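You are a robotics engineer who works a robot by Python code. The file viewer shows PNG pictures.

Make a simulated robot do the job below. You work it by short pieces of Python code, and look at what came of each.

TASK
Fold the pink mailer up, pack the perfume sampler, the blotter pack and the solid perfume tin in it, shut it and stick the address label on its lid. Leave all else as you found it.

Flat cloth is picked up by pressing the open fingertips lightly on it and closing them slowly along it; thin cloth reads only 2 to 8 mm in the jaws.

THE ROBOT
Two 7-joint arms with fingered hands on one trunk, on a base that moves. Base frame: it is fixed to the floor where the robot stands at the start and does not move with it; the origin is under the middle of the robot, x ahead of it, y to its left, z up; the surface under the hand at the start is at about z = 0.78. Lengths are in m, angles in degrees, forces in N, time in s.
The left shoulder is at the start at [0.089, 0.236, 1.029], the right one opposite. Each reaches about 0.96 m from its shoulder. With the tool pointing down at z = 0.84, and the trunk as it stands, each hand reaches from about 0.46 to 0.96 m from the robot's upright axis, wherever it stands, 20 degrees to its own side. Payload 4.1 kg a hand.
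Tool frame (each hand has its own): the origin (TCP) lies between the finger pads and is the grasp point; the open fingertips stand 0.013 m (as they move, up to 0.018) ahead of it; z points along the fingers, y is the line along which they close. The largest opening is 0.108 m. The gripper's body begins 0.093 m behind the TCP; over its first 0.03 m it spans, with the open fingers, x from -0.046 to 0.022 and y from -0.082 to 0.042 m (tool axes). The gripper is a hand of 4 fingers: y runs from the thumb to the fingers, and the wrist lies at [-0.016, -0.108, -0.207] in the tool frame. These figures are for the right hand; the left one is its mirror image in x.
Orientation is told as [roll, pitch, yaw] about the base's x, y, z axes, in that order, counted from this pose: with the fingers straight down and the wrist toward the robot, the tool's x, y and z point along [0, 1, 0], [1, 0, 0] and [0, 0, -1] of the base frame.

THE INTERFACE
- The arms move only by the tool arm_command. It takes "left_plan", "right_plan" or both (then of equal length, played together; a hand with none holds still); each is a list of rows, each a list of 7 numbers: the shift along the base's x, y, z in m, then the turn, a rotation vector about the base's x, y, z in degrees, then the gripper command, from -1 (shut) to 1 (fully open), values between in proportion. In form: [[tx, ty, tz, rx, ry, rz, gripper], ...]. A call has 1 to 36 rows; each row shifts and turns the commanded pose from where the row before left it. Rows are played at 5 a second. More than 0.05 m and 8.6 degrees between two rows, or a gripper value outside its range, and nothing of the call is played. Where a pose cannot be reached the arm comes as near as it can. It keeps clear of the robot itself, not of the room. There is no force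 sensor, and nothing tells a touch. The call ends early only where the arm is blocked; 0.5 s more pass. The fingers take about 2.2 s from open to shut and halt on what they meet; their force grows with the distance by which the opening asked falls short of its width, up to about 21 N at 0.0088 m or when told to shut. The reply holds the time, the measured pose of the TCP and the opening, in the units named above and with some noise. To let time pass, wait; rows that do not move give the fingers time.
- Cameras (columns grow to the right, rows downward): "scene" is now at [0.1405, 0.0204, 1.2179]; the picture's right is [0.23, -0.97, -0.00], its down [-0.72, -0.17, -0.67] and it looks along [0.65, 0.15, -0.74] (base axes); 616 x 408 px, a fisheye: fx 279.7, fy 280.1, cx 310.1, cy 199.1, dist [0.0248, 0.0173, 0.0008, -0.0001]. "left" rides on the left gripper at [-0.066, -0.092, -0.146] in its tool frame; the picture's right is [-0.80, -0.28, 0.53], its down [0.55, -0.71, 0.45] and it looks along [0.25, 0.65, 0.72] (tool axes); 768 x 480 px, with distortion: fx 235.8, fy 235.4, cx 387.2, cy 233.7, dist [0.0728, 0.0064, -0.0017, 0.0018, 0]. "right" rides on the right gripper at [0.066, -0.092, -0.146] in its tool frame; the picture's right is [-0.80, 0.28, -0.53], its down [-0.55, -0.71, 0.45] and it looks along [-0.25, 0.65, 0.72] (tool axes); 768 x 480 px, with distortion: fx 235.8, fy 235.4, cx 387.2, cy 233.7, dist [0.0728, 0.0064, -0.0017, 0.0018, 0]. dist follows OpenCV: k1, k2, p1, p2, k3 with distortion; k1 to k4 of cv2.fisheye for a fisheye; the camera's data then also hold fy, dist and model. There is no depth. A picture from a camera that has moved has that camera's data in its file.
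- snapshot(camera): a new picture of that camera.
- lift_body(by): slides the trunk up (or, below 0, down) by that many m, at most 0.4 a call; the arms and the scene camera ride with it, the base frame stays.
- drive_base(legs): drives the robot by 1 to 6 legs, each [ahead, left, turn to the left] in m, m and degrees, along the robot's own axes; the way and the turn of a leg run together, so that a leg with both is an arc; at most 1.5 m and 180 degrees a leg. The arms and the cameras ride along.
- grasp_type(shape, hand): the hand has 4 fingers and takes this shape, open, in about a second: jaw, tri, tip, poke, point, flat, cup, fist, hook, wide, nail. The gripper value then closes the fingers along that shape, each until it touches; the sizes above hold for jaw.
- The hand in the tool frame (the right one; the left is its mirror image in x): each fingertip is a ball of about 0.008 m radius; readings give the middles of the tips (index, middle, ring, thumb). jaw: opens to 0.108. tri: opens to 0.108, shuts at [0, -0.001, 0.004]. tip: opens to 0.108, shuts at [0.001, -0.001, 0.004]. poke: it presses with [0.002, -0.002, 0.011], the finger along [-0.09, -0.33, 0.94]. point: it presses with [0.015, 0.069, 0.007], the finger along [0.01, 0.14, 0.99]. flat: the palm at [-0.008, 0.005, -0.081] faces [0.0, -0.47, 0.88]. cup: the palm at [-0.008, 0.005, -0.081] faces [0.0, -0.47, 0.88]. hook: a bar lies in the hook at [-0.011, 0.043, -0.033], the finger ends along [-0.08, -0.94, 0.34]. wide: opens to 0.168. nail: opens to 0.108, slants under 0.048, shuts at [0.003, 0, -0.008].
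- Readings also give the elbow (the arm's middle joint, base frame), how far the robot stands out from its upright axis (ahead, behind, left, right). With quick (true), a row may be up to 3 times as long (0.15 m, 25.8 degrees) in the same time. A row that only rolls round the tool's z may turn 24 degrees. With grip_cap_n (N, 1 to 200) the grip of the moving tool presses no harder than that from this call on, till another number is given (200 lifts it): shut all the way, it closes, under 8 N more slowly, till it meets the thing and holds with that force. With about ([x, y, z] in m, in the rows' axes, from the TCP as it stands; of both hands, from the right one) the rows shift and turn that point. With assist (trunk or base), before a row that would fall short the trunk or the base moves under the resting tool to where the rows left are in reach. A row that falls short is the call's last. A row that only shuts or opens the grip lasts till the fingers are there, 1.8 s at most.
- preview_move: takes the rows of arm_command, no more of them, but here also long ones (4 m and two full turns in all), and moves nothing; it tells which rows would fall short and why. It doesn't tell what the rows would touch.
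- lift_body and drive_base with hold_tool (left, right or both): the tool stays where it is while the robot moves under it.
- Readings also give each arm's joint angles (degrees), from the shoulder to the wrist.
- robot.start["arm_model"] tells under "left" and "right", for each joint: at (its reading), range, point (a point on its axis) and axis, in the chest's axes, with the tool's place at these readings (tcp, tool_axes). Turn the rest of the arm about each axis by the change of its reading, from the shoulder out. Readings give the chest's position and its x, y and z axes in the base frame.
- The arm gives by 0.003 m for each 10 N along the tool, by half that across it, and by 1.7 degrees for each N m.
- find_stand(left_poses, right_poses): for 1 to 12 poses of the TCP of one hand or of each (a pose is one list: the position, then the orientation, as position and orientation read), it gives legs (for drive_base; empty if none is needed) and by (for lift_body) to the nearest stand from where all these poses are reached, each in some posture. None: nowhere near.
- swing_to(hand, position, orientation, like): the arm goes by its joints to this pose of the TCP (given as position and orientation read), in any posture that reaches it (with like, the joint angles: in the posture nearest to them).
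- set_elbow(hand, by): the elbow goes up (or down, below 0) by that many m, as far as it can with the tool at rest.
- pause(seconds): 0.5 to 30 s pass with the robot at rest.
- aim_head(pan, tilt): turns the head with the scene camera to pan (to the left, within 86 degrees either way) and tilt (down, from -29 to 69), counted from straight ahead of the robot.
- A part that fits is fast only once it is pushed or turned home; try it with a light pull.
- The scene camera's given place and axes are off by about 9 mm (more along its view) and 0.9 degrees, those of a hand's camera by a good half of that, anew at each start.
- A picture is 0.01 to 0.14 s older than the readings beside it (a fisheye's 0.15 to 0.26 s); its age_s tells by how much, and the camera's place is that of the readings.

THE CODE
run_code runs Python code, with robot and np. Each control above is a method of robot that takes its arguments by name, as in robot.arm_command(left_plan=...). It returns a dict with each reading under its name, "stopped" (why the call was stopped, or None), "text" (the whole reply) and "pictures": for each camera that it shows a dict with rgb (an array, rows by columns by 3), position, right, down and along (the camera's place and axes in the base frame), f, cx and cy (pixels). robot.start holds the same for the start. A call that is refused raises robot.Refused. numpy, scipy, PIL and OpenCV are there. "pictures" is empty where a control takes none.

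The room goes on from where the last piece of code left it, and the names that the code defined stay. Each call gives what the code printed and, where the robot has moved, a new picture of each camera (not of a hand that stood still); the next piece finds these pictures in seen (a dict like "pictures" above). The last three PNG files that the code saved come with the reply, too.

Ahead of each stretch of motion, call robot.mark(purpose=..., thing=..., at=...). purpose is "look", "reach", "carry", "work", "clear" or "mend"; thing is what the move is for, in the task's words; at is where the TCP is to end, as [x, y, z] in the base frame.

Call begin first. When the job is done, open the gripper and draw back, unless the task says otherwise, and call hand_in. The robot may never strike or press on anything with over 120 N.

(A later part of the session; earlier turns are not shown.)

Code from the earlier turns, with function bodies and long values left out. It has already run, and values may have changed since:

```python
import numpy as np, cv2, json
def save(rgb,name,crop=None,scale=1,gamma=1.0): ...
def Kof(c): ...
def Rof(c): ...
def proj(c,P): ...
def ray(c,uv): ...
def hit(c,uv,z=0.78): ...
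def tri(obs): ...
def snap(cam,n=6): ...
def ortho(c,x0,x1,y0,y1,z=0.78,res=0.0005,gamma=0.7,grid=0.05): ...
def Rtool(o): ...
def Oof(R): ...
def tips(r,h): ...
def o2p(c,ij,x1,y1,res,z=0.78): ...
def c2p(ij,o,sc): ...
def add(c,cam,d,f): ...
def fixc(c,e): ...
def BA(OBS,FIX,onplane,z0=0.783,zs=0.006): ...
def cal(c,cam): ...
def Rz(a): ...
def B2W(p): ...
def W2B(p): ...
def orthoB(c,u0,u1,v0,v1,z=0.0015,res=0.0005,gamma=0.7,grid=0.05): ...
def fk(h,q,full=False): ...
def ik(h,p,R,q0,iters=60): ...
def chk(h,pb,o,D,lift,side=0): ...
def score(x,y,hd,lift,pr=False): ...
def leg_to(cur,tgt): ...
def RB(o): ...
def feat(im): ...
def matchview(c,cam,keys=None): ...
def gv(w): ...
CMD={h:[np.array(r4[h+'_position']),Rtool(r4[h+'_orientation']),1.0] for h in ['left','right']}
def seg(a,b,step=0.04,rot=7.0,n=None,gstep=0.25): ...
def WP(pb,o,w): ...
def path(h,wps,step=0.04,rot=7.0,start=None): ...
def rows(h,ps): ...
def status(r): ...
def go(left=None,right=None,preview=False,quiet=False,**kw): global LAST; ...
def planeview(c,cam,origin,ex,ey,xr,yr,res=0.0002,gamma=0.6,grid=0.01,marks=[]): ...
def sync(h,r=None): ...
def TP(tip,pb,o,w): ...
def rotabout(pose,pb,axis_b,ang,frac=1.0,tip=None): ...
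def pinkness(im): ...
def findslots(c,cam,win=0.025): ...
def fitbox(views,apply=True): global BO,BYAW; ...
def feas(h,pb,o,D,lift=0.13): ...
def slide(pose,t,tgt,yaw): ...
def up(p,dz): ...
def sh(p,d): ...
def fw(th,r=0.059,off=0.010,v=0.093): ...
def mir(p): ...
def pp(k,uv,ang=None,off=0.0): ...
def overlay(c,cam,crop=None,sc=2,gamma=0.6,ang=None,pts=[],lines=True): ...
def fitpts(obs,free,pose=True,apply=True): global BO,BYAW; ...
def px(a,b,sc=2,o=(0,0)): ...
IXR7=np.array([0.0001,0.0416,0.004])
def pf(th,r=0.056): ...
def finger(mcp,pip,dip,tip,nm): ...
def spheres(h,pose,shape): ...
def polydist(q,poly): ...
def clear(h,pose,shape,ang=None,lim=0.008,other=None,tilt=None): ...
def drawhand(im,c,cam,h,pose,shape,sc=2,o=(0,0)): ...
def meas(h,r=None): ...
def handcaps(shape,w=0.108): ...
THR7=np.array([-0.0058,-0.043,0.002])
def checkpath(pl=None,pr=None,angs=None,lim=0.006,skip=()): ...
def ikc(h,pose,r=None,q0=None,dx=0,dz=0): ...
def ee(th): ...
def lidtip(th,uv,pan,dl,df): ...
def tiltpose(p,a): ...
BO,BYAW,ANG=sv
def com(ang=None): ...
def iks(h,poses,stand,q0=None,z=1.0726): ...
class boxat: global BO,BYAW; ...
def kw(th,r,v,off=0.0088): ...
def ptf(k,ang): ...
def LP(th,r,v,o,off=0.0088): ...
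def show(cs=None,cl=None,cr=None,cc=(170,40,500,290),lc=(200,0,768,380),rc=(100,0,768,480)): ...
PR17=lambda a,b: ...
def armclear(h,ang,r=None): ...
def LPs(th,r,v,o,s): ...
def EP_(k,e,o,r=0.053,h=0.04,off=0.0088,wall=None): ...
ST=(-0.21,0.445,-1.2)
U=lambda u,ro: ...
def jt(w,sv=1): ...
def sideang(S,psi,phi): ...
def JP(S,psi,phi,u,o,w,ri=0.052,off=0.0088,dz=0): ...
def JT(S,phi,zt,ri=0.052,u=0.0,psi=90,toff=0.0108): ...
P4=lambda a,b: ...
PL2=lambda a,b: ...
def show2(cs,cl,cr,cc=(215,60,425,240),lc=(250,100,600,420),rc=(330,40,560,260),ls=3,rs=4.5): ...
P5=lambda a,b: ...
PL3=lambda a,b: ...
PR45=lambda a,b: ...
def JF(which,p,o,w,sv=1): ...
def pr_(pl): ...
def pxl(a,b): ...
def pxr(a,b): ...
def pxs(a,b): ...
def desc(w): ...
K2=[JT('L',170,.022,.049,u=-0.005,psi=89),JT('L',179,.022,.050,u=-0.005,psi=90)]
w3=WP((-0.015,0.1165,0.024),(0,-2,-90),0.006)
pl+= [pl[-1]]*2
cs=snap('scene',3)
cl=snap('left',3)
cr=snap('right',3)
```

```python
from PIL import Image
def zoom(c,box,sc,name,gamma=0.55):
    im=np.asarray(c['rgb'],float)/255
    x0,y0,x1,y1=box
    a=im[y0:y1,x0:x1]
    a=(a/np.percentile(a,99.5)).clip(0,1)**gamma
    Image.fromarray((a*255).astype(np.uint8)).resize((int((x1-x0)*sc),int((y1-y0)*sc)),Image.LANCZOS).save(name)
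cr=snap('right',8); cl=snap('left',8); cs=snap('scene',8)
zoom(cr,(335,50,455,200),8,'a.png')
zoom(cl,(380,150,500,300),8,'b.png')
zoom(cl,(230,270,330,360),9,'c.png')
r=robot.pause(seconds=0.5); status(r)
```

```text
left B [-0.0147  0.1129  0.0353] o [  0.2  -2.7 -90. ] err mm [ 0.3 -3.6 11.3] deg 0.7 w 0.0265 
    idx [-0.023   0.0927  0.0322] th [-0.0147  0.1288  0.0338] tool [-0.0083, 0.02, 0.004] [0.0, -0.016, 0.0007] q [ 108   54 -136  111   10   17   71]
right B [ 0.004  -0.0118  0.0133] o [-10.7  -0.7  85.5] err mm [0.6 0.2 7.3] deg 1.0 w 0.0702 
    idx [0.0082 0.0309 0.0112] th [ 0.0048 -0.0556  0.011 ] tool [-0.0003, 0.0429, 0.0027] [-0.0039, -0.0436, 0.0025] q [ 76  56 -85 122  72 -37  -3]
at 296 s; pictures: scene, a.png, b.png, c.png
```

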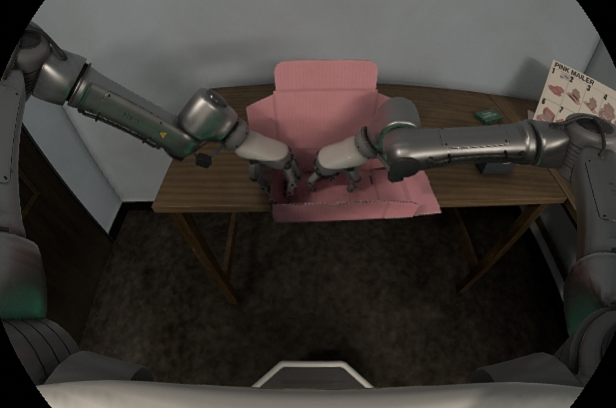

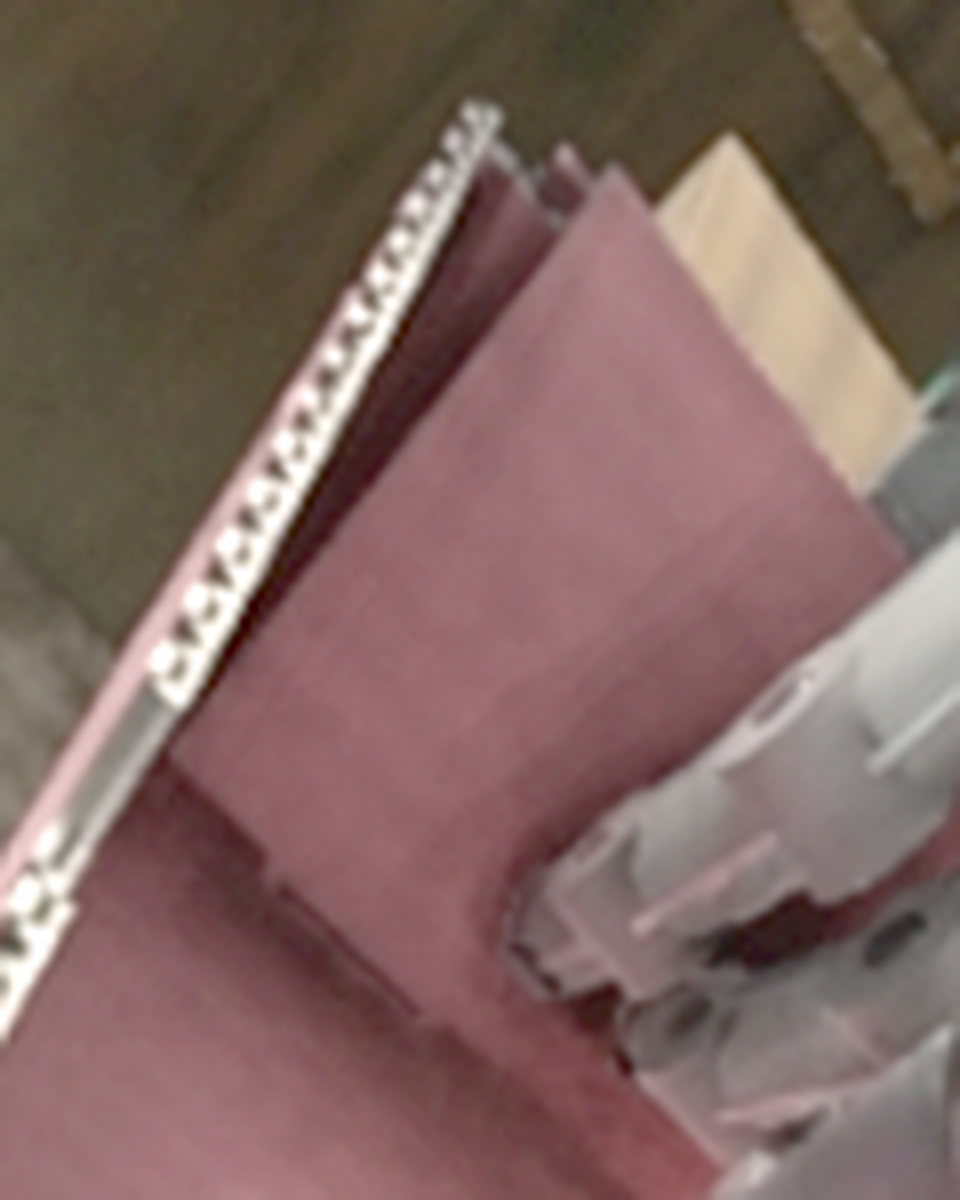

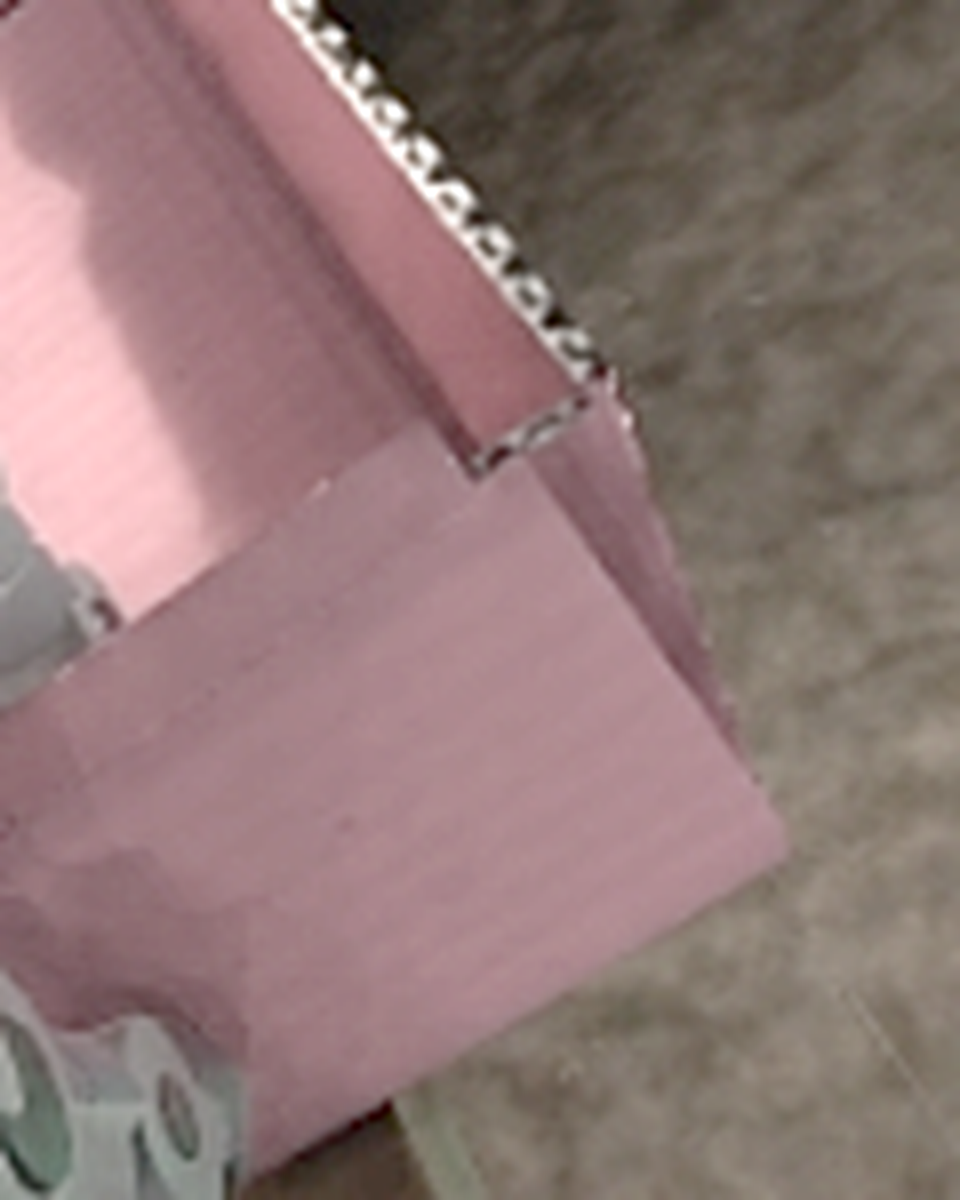

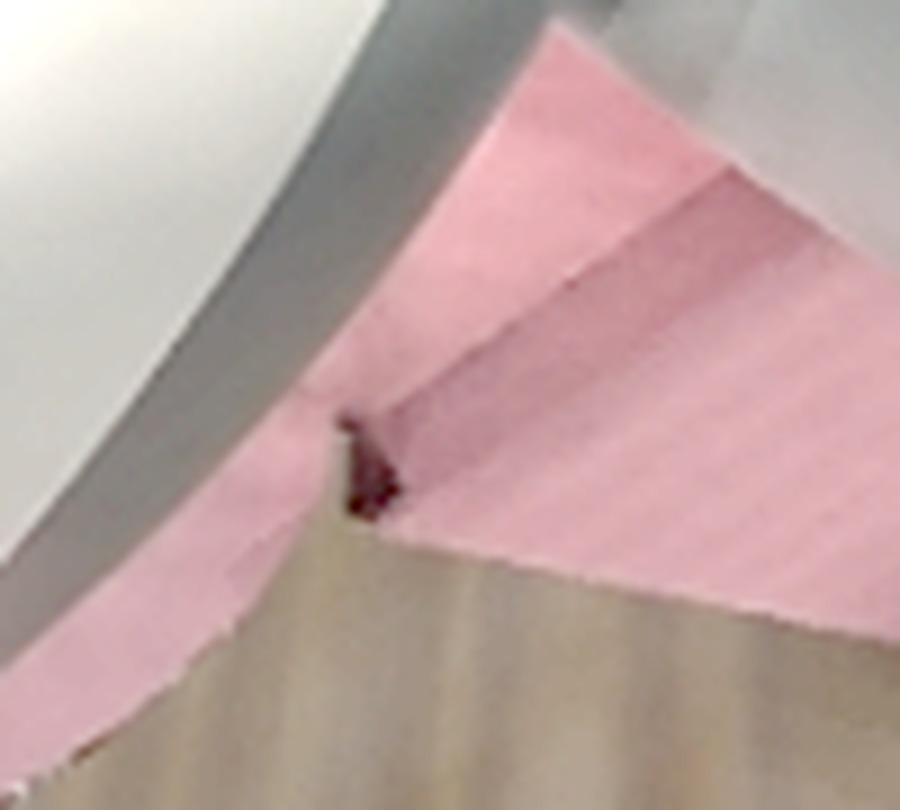

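```python
print([k for k in r.keys()])
print(r['text'][:1800])
print(tips(r,'right'))
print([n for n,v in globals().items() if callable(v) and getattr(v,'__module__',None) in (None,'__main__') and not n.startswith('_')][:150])
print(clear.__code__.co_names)
```

```text
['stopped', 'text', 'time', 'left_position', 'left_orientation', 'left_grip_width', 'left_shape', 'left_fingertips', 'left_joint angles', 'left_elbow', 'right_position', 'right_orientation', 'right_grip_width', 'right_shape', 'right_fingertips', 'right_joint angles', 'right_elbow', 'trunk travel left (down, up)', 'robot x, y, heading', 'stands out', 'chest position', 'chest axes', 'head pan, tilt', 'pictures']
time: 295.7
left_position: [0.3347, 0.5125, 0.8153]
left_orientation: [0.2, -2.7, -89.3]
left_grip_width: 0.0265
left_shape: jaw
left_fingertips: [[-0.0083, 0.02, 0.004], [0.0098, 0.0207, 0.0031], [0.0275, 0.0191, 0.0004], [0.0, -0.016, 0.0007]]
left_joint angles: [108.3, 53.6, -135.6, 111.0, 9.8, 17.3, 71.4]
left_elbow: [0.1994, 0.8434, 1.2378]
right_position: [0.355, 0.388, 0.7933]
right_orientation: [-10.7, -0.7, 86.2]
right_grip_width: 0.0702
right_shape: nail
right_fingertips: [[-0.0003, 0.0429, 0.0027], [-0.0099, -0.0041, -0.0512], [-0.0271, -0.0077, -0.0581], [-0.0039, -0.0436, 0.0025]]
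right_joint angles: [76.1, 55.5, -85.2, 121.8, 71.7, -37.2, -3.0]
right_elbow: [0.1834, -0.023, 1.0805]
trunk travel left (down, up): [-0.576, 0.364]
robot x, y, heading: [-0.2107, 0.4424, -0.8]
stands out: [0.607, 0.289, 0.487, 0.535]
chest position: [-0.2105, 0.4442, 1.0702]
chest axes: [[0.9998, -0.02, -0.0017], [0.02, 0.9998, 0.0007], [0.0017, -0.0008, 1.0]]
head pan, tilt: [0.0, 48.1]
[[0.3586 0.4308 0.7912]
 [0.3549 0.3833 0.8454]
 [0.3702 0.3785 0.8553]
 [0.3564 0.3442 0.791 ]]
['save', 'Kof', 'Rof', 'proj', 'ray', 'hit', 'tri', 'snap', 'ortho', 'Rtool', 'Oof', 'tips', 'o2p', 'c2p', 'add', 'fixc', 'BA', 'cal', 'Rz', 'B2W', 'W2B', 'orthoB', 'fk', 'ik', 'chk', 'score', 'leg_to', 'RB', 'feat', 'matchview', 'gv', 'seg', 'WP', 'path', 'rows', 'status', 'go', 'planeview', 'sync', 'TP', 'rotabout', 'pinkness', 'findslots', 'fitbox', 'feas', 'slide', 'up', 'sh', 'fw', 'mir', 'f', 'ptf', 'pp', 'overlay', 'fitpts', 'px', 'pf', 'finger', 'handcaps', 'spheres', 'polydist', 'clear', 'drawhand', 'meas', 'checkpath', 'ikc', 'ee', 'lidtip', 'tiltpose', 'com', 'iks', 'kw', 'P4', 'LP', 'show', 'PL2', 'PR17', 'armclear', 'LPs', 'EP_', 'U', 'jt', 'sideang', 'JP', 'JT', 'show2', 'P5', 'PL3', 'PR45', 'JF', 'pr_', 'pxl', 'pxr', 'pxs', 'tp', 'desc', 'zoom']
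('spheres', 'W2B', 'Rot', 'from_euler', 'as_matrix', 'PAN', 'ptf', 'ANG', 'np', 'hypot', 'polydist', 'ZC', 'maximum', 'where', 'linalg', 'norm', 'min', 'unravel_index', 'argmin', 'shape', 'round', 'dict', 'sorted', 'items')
at 296 s; pictures: none, as the robot has not moved
```

```python
ANG.update(F=85.5,oL=91,sL=74,iL=90)
print(IXR7,THR7,desc(CMD['right']))
ra=TP(IXR7,(-0.012,0.026,0.060),(-6,0,87),0.07)
rb=TP(IXR7,(-0.040,0.026,0.095),(-3,0,87),0.07)
rc_=TP(IXR7,(-0.095,0.030,0.097),(0,0,87),0.07)
rd=TP(IXR7,(-0.108,0.036,0.075),(0,0,87),0.07)
re_=TP(IXR7,(-0.096,0.040,0.054),(0,0,86),0.07)
rf=TP(IXR7,(-0.0855,0.040,0.054),(0,0,86),0.07)
pr=path('right',[ra,rb,rc_,rd,re_],step=0.03,rot=7)
checkpath(pr=pr)
A2=dict(ANG);A2['F']=90
print(clear('right',rf,'nail',ang=A2,lim=0.01))
print(iks('right',[rd,rf],ST))
go(right=pr,preview=True)
```

```text
[0.0001 0.0416 0.004 ] [-0.0058 -0.043   0.002 ] (array([ 0.0034, -0.012 ,  0.006 ]), array([-10. ,   0. ,  86.3]), np.float64(0.07))
0 L {'iL:m2': -9, 'iL:r2': -9, 'iL:i2': -9, 'iL:i3': -8, 'iL:m3': -8, 'iL:r3': -8, 'oL:t2': -3, 'eFL:t2': 0, 'iL:r1': 1, 'eKL:r3': 2, 'eFL:i3': 3, 'eFL:m3': 3, 'iL:m1': 3, 'iL:i1': 3, 'oL:r3': 4, 'oL:i3': 5, 'oL:m3': 5} R {}
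1 L {'iL:m2': -9, 'iL:r2': -9, 'iL:i2': -9, 'iL:i3': -8, 'iL:m3': -8, 'iL:r3': -8, 'oL:t2': -3, 'eFL:t2': 0, 'iL:r1': 1, 'eKL:r3': 2, 'eFL:i3': 3, 'eFL:m3': 3, 'iL:m1': 3, 'iL:i1': 3, 'oL:r3': 4, 'oL:i3': 5, 'oL:m3': 5} R {}
2 L {'iL:m2': -9, 'iL:r2': -9, 'iL:i2': -9, 'iL:i3': -8, 'iL:m3': -8, 'iL:r3': -8, 'oL:t2': -3, 'eFL:t2': 0, 'iL:r1': 1, 'eKL:r3': 2, 'eFL:i3': 3, 'eFL:m3': 3, 'iL:m1': 3, 'iL:i1': 3, 'oL:r3': 4, 'oL:i3': 5, 'oL:m3': 5} R {}
3 L {'iL:m2': -9, 'iL:r2': -9, 'iL:i2': -9, 'iL:i3': -8, 'iL:m3': -8, 'iL:r3': -8, 'oL:t2': -3, 'eFL:t2': 0, 'iL:r1': 1, 'eKL:r3': 2, 'eFL:i3': 3, 'eFL:m3': 3, 'iL:m1': 3, 'iL:i1': 3, 'oL:r3': 4, 'oL:i3': 5, 'oL:m3': 5} R {}
4 L {'iL:m2': -9, 'iL:r2': -9, 'iL:i2': -9, 'iL:i3': -8, 'iL:m3': -8, 'iL:r3': -8, 'oL:t2': -3, 'eFL:t2': 0, 'iL:r1': 1, 'eKL:r3': 2, 'eFL:i3': 3, 'eFL:m3': 3, 'iL:m1': 3, 'iL:i1': 3, 'oL:r3': 4, 'oL:i3': 5, 'oL:m3': 5} R {}
5 L {'iL:m2': -9, 'iL:r2': -9, 'iL:i2': -9, 'iL:i3': -8, 'iL:m3': -8, 'iL:r3': -8, 'oL:t2': -3, 'eFL:t2': 0, 'iL:r1': 1, 'eKL:r3': 2, 'eFL:i3': 3, 'eFL:m3': 3, 'iL:m1': 3, 'iL:i1': 3, 'oL:r3': 4, 'oL:i3': 5, 'oL:m3': 5} R {}
6 L {'iL:m2': -9, 'iL:r2': -9, 'iL:i2': -9, 'iL:i3': -8, 'iL:m3': -8, 'iL:r3': -8, 'oL:t2': -3, 'eFL:t2': 0, 'iL:r1': 1, 'eKL:r3': 2, 'eFL:i3': 3, 'eFL:m3': 3, 'iL:m1': 3, 'iL:i1': 3, 'oL:r3': 4, 'oL:i3': 5, 'oL:m3': 5} R {}
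7 L {'iL:m2': -9, 'iL:r2': -9, 'iL:i2': -9, 'iL:i3': -8, 'iL:m3': -8, 'iL:r3': -8, 'oL:t2': -3, 'eFL:t2': 0, 'iL:r1': 1, 'eKL:r3': 2, 'eFL:i3': 3, 'eFL:m3': 3, 'iL:m1': 3, 'iL:i1': 3, 'oL:r3': 4, 'oL:i3': 5, 'oL:m3': 5} R {}
8 L {'iL:m2': -9, 'iL:r2': -9, 'iL:i2': -9, 'iL:i3': -8, 'iL:m3': -8, 'iL:r3': -8, 'oL:t2': -3, 'eFL:t2': 0, 'iL:r1': 1, 'eKL:r3': 2, 'eFL:i3': 3, 'eFL:m3': 3, 'iL:m1': 3, 'iL:i1': 3, 'oL:r3': 4, 'oL:i3': 5, 'oL:m3': 5} R {'F:t1': 3, 'F:t2': 5}
{'F:t1': -2, 'F:i3': 0, 'F:t2': 0, 'F:i2': 1, 'F:m1': 7, 'F:m2': 7, 'F:m3': 9}
[(array([ 77,  61, -76, 137,  84, -46,   5]), np.float64(0.0), 6, array([ 0.16, -0.05,  1.11])), (array([ 72,  57, -74, 133,  82, -48,   3]), np.float64(0.0), 10, array([ 0.17, -0.04,  1.07]))]
9 rows; every row is in reach
right fingertips at the last pose, as now bent (base frame): [[0.256, 0.441, 0.842], [0.263, 0.393, 0.896], [0.279, 0.388, 0.904], [0.255, 0.355, 0.842]]
at 296 s; pictures: scene
```

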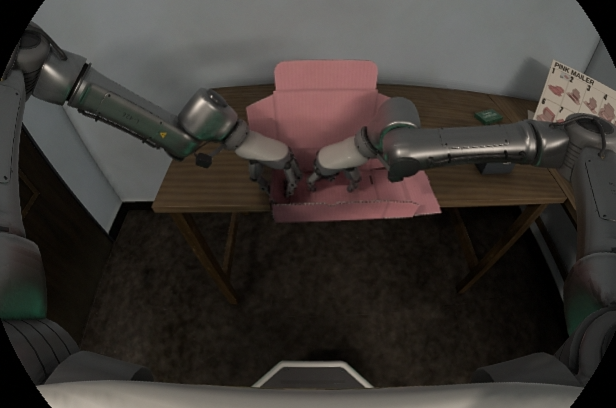

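```python
rb=TP(IXR7,(-0.040,0.026,0.095),(-3,0,85),0.07)
rc_=TP(IXR7,(-0.093,0.030,0.097),(0,0,82),0.07)
rd=TP(IXR7,(-0.106,0.036,0.078),(0,0,80),0.07)
re_=TP(IXR7,(-0.096,0.040,0.060),(-2,0,80),0.07)
rf=TP(IXR7,(-0.0855,0.040,0.060),(-2,0,80),0.07)
print(clear('right',rf,'nail',ang=A2,lim=0.01))
pr=path('right',[ra,rb,rc_,rd,re_],step=0.03,rot=7)
print(iks('right',[rc_,rd,rf],ST))
robot.mark(purpose='mend', thing='front wall of the pink mailer', at=[float(x) for x in rf[0]])
r=go(right=pr)
cs=snap('scene',3); cl=snap('left',3); cr=snap('right',3)
show(cs,cl,cr)
```

```text
{'F:i3': 0, 'F:i2': 1, 'F:t1': 9, 'F:t2': 9}
[(array([ 79,  62, -75, 137,  84, -47,  10]), np.float64(0.0), 6, array([ 0.16, -0.05,  1.12])), (array([ 73,  60, -73, 140,  75, -50,  17]), np.float64(0.0), 3, array([ 0.16, -0.05,  1.09])), (array([ 70,  58, -72, 137,  71, -51,  15]), np.float64(0.0), 7, array([ 0.17, -0.04,  1.06]))]
left B [-0.0146  0.1132  0.0352] o [  0.1  -2.6 -90. ] err mm [ 0.4 -3.3 11.2] deg 0.6 w 0.0264 
    idx [-0.0229  0.093   0.0321] th [-0.0146  0.1272  0.0337] tool [-0.0083, 0.02, 0.004] [0.0, -0.0141, 0.0009] q [ 109   54 -136  111   10   18   72]
right B [-0.1008  0.0002  0.0706] o [-2.5 -0.4 79.9] err mm [2.5 1.2 6.6] deg 0.7 w 0.0702 
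    idx [-0.0933  0.041   0.0678] th [-0.1045 -0.0434  0.068 ] tool [0.0, 0.0415, 0.0031] [-0.0039, -0.0436, 0.0025] q [ 80  61 -83 139  69 -43  20]
at 299 s; pictures: scene, right, a.png, b.png, c.png
```

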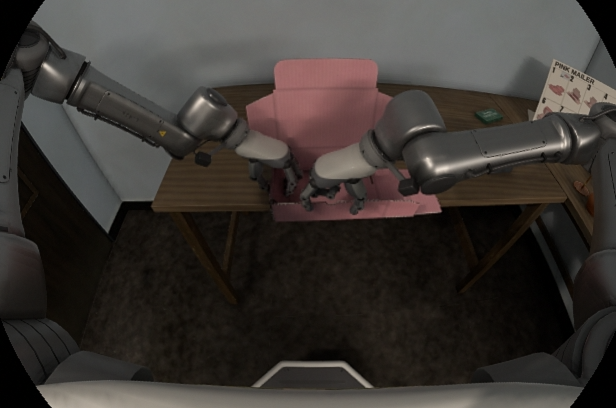

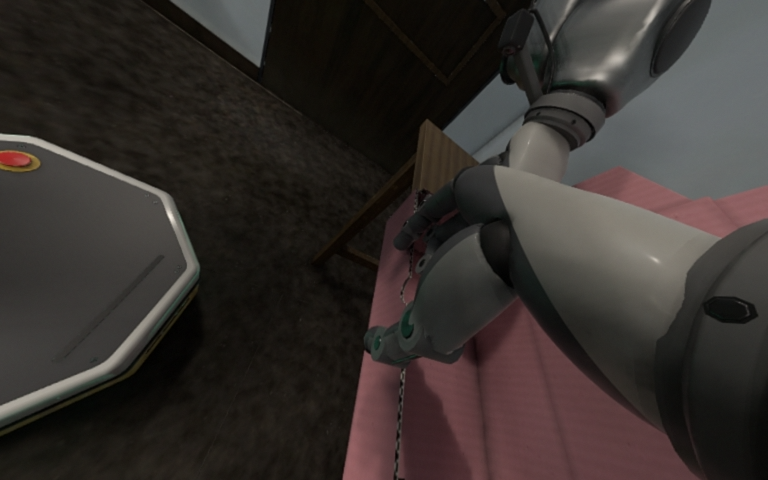

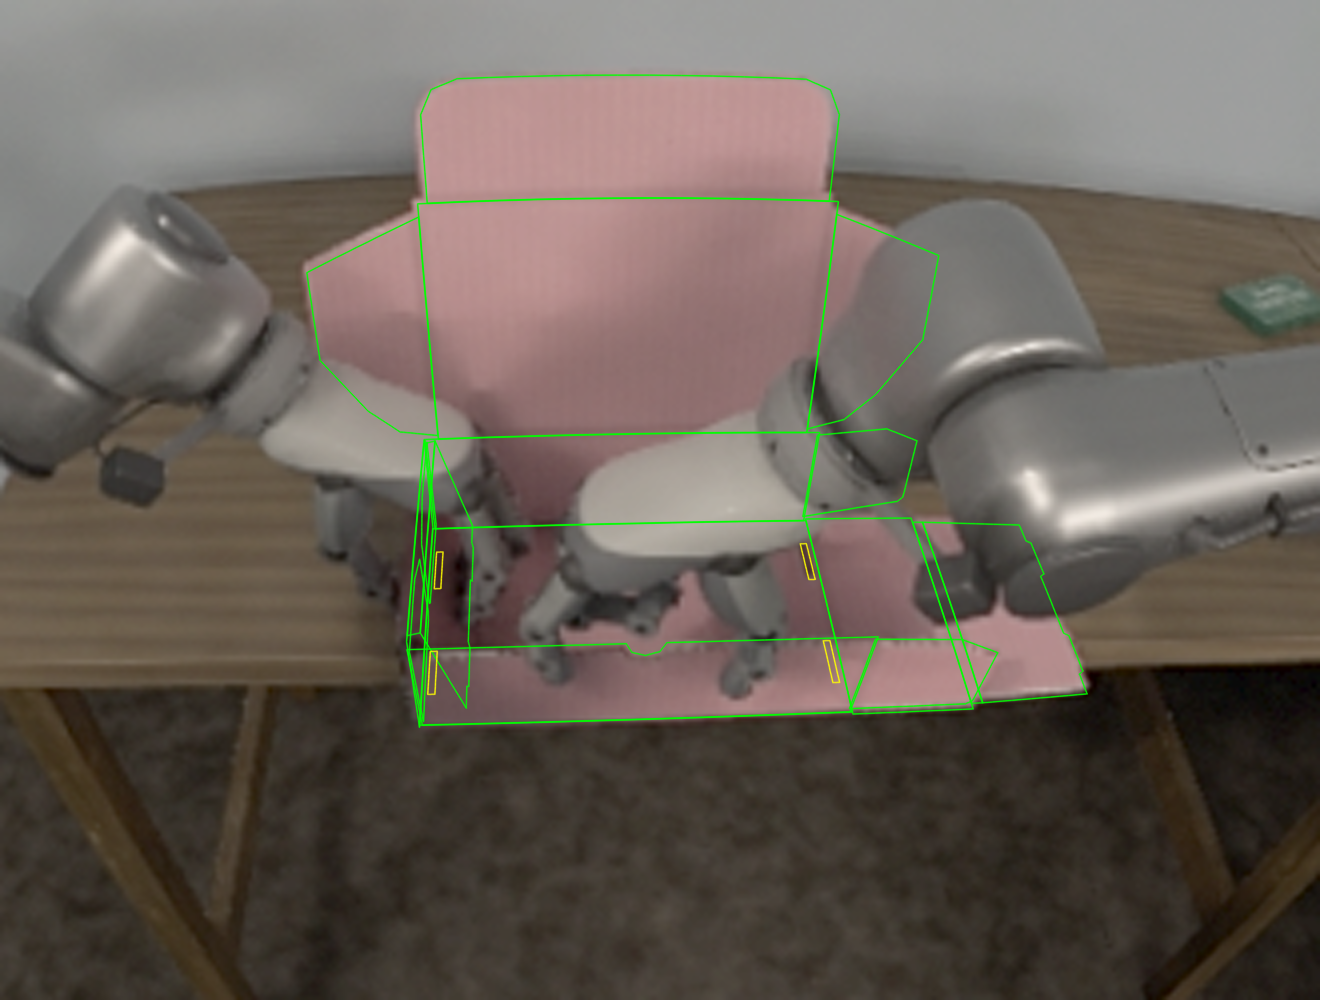

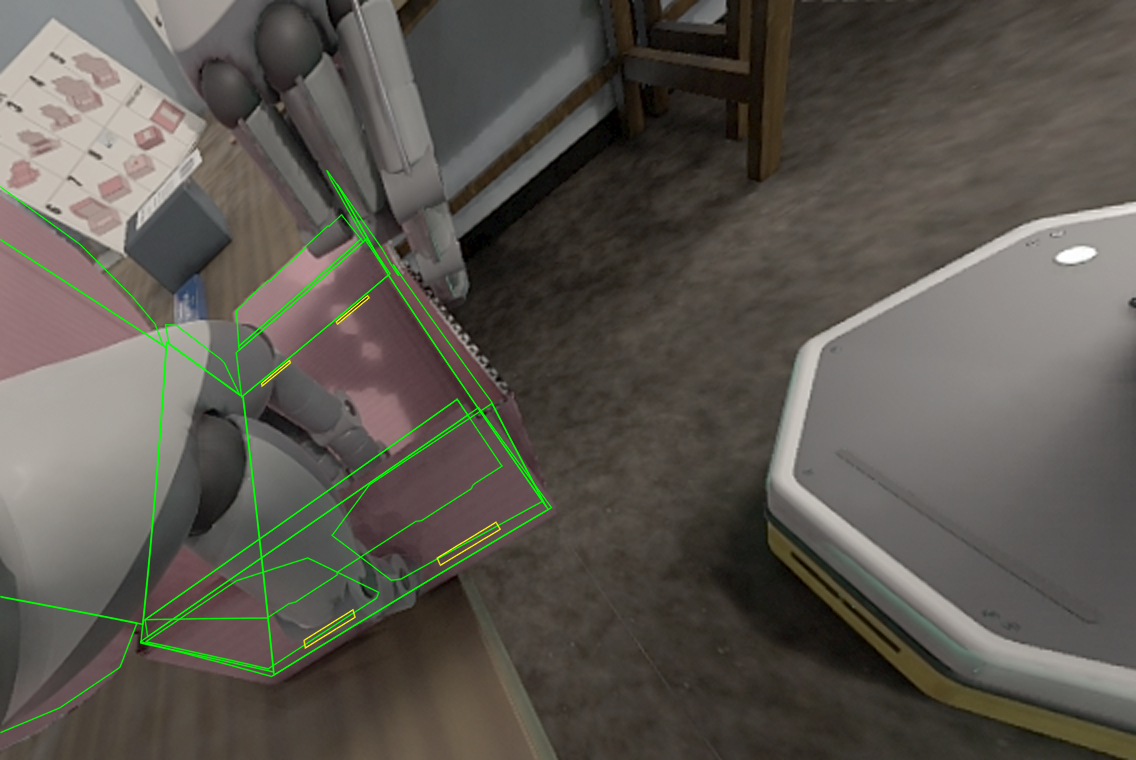

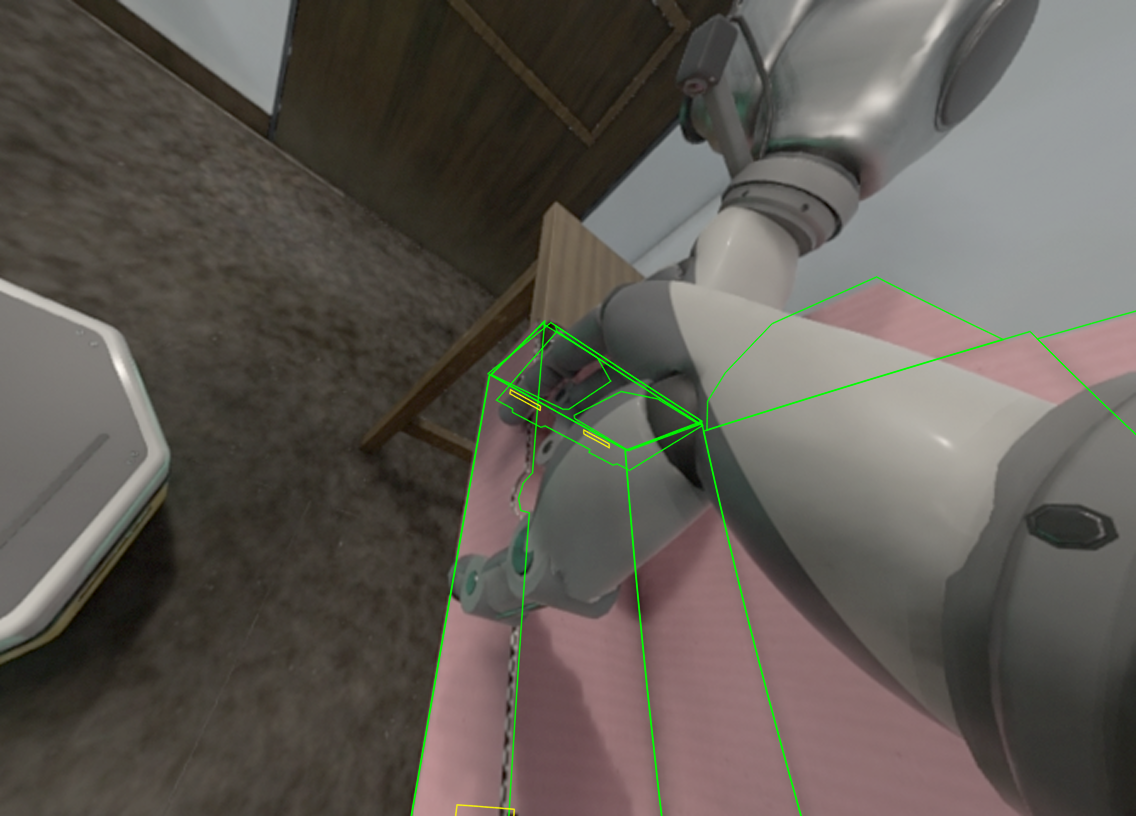

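```python
sync('right')
print(desc(CMD['right']))
wl=JT('L',155,.034,.047,u=-0.005,psi=89.5)[0]; print(desc(wl))
wl=WP((-0.015,0.1085,0.0345),(0,-3,-90),0.0325)
rf0=TP(IXR7,(-0.0925,0.040,0.062),(-2,0,80),0.07)
rf=TP(IXR7,(-0.0855,0.040,0.061),(-2,0,80),0.07)
pl=path('left',[wl+[dict(n=3)],wl+[dict(n=4)]])
pr=path('right',[rf0+[dict(n=4)],rf+[dict(n=3)]])
robot.mark(purpose='work', thing='front wall of the pink mailer', at=[float(x) for x in rf[0]])
r=go(left=pl,right=pr)
ANG.update(F=90,oL=89,sL=67,iL=88)
cs=snap('scene',3); cl=snap('left',3); cr=snap('right',3)
show2(cs,cl,cr,rc=(330,130,560,400),rs=3.7)
```

```text
(array([-0.1008,  0.0002,  0.0706]), array([-2.5, -0.4, 80.6]), np.float64(0.07))
(array([-0.015 ,  0.1081,  0.0387]), array([  0. ,  -3.2, -89.3]), 0.0305)
left B [-0.0164  0.1076  0.0353] o [ -0.2  -2.7 -90. ] err mm [-1.4 -0.9  0.8] deg 0.4 w 0.0342 
    idx [-0.0248  0.0833  0.0336] th [-0.0152  0.1262  0.0312] tool [-0.0084, 0.0242, 0.0029] [0.0012, -0.0188, 0.0032] q [ 109   53 -136  111   10   17   72]
right B [-0.0946 -0.0003  0.0651] o [-2.  -0.3 80. ] err mm [-1.8  0.7  0.1] deg 0.3 w 0.0703 
    idx [-0.087   0.0425  0.0618] th [-0.0982 -0.0439  0.0625] tool [0.0001, 0.0434, 0.0035] [-0.0039, -0.0436, 0.0025] q [ 80  61 -83 138  71 -43  18]
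at 301 s; pictures: scene, right, left, a.png, b.png, c.png
```

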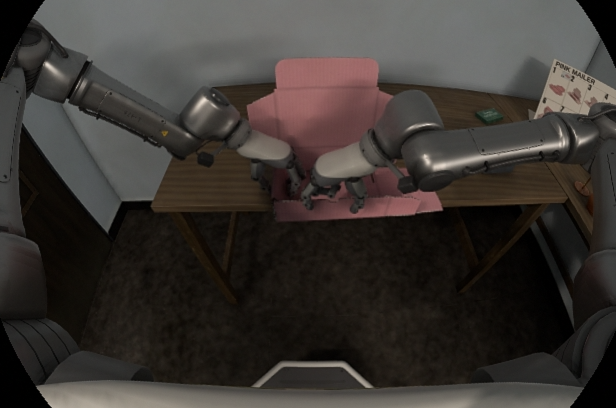

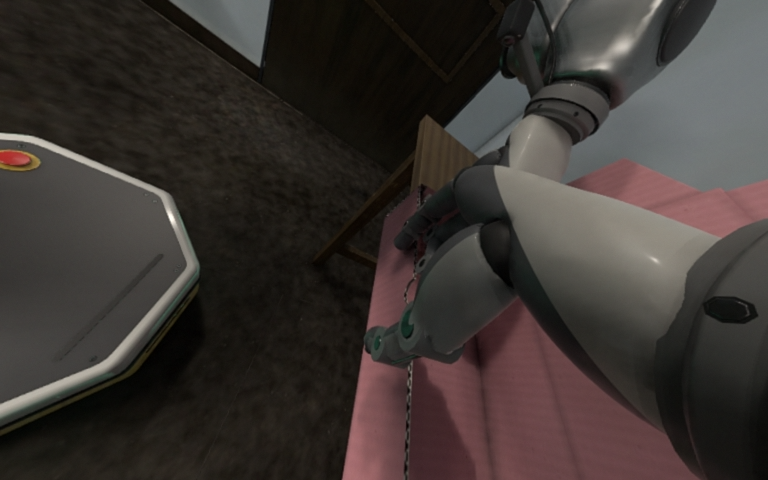

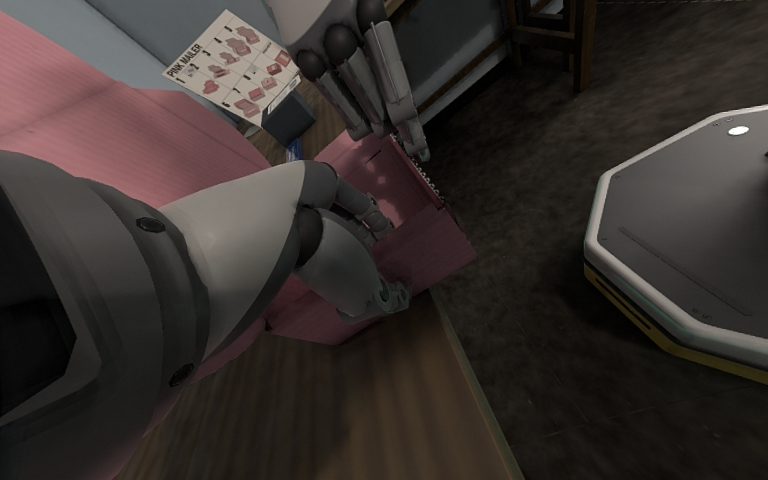

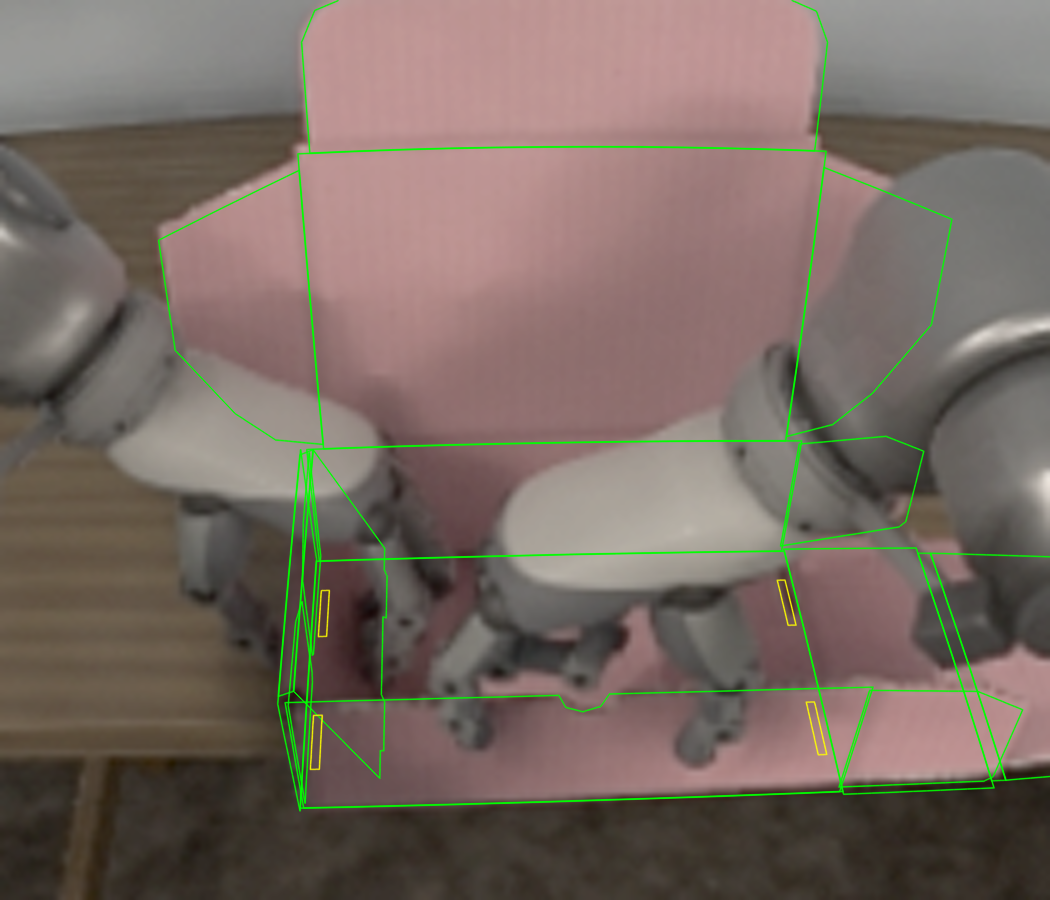

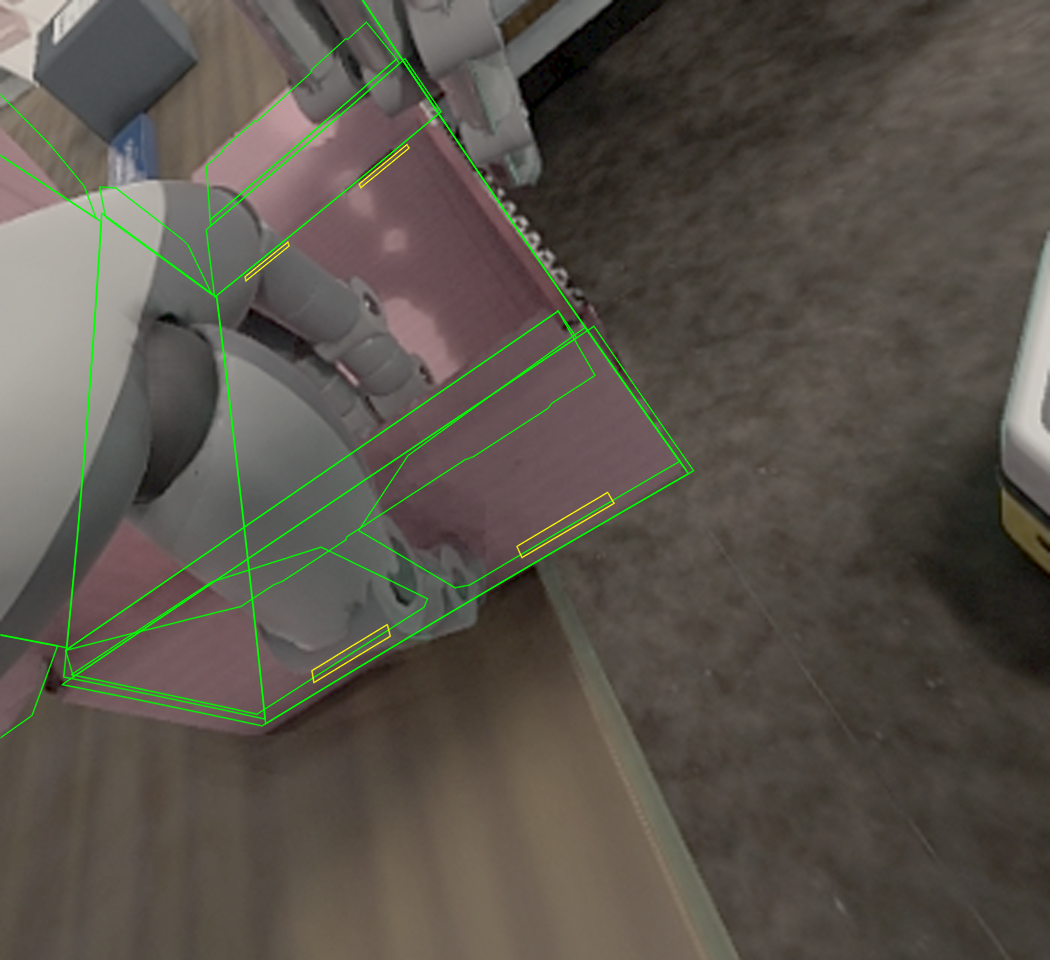

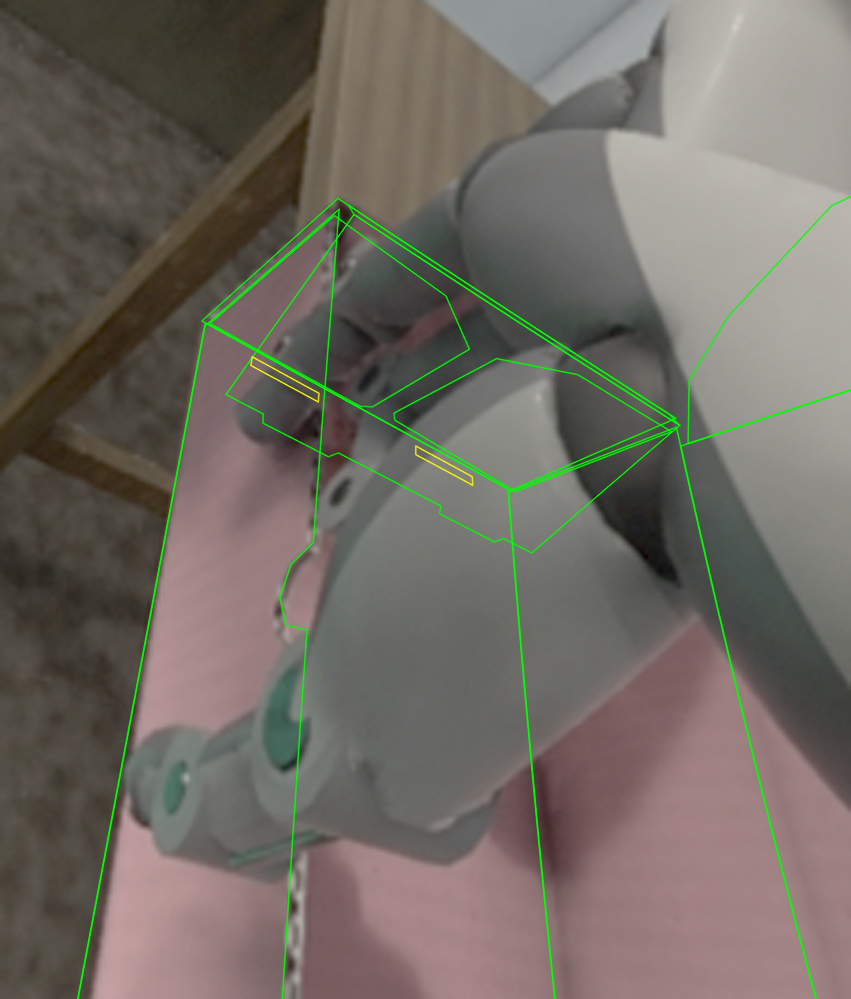

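```python
rf2=TP(IXR7,(-0.0830,0.040,0.061),(-2,0,80),0.07)
wl2=WP((-0.015,0.1115,0.0315),(0,-3,-90),0.021)
wl3=WP((-0.015,0.1140,0.0300),(0,-2,-90),0.002)
pl=path('left',[wl+[dict(n=2)],wl2+[dict(n=4)],wl3+[dict(n=5)],wl3+[dict(n=2)]])
pr=path('right',[rf2+[dict(n=2)],rf2+[dict(n=11)]])
robot.mark(purpose='work', thing='left side wall of the pink mailer', at=[float(x) for x in wl3[0]])
r=go(left=pl,right=pr)
ANG.update(F=90,oL=90,sL=90,iL=90)
cs=snap('scene',3); cl=snap('left',3); cr=snap('right',3)
show2(cs,cl,cr,rc=(330,130,560,400),rs=3.7)
```

```text
left B [-0.0149  0.1129  0.0298] o [ -0.3  -1.7 -89.8] err mm [ 0.1 -1.1 -0.2] deg 0.5 w 0.0136 
    idx [-0.0249  0.0996  0.0264] th [-0.0173  0.1192  0.0281] tool [-0.01, 0.0132, 0.0038] [-0.0024, -0.0064, 0.0015] q [ 109   53 -137  111   10   17   72]
right B [-0.0913 -0.0007  0.0645] o [-2.  -0.3 80.1] err mm [-1.   0.2 -0.5] deg 0.3 w 0.0705 
    idx [-0.0836  0.0419  0.06  ] th [-0.0934 -0.0437  0.0622] tool [0.0, 0.0433, 0.0047] [-0.0052, -0.0427, 0.0023] q [ 80  61 -83 138  71 -42  18]
at 305 s; pictures: scene, left, a.png, b.png, c.png
```

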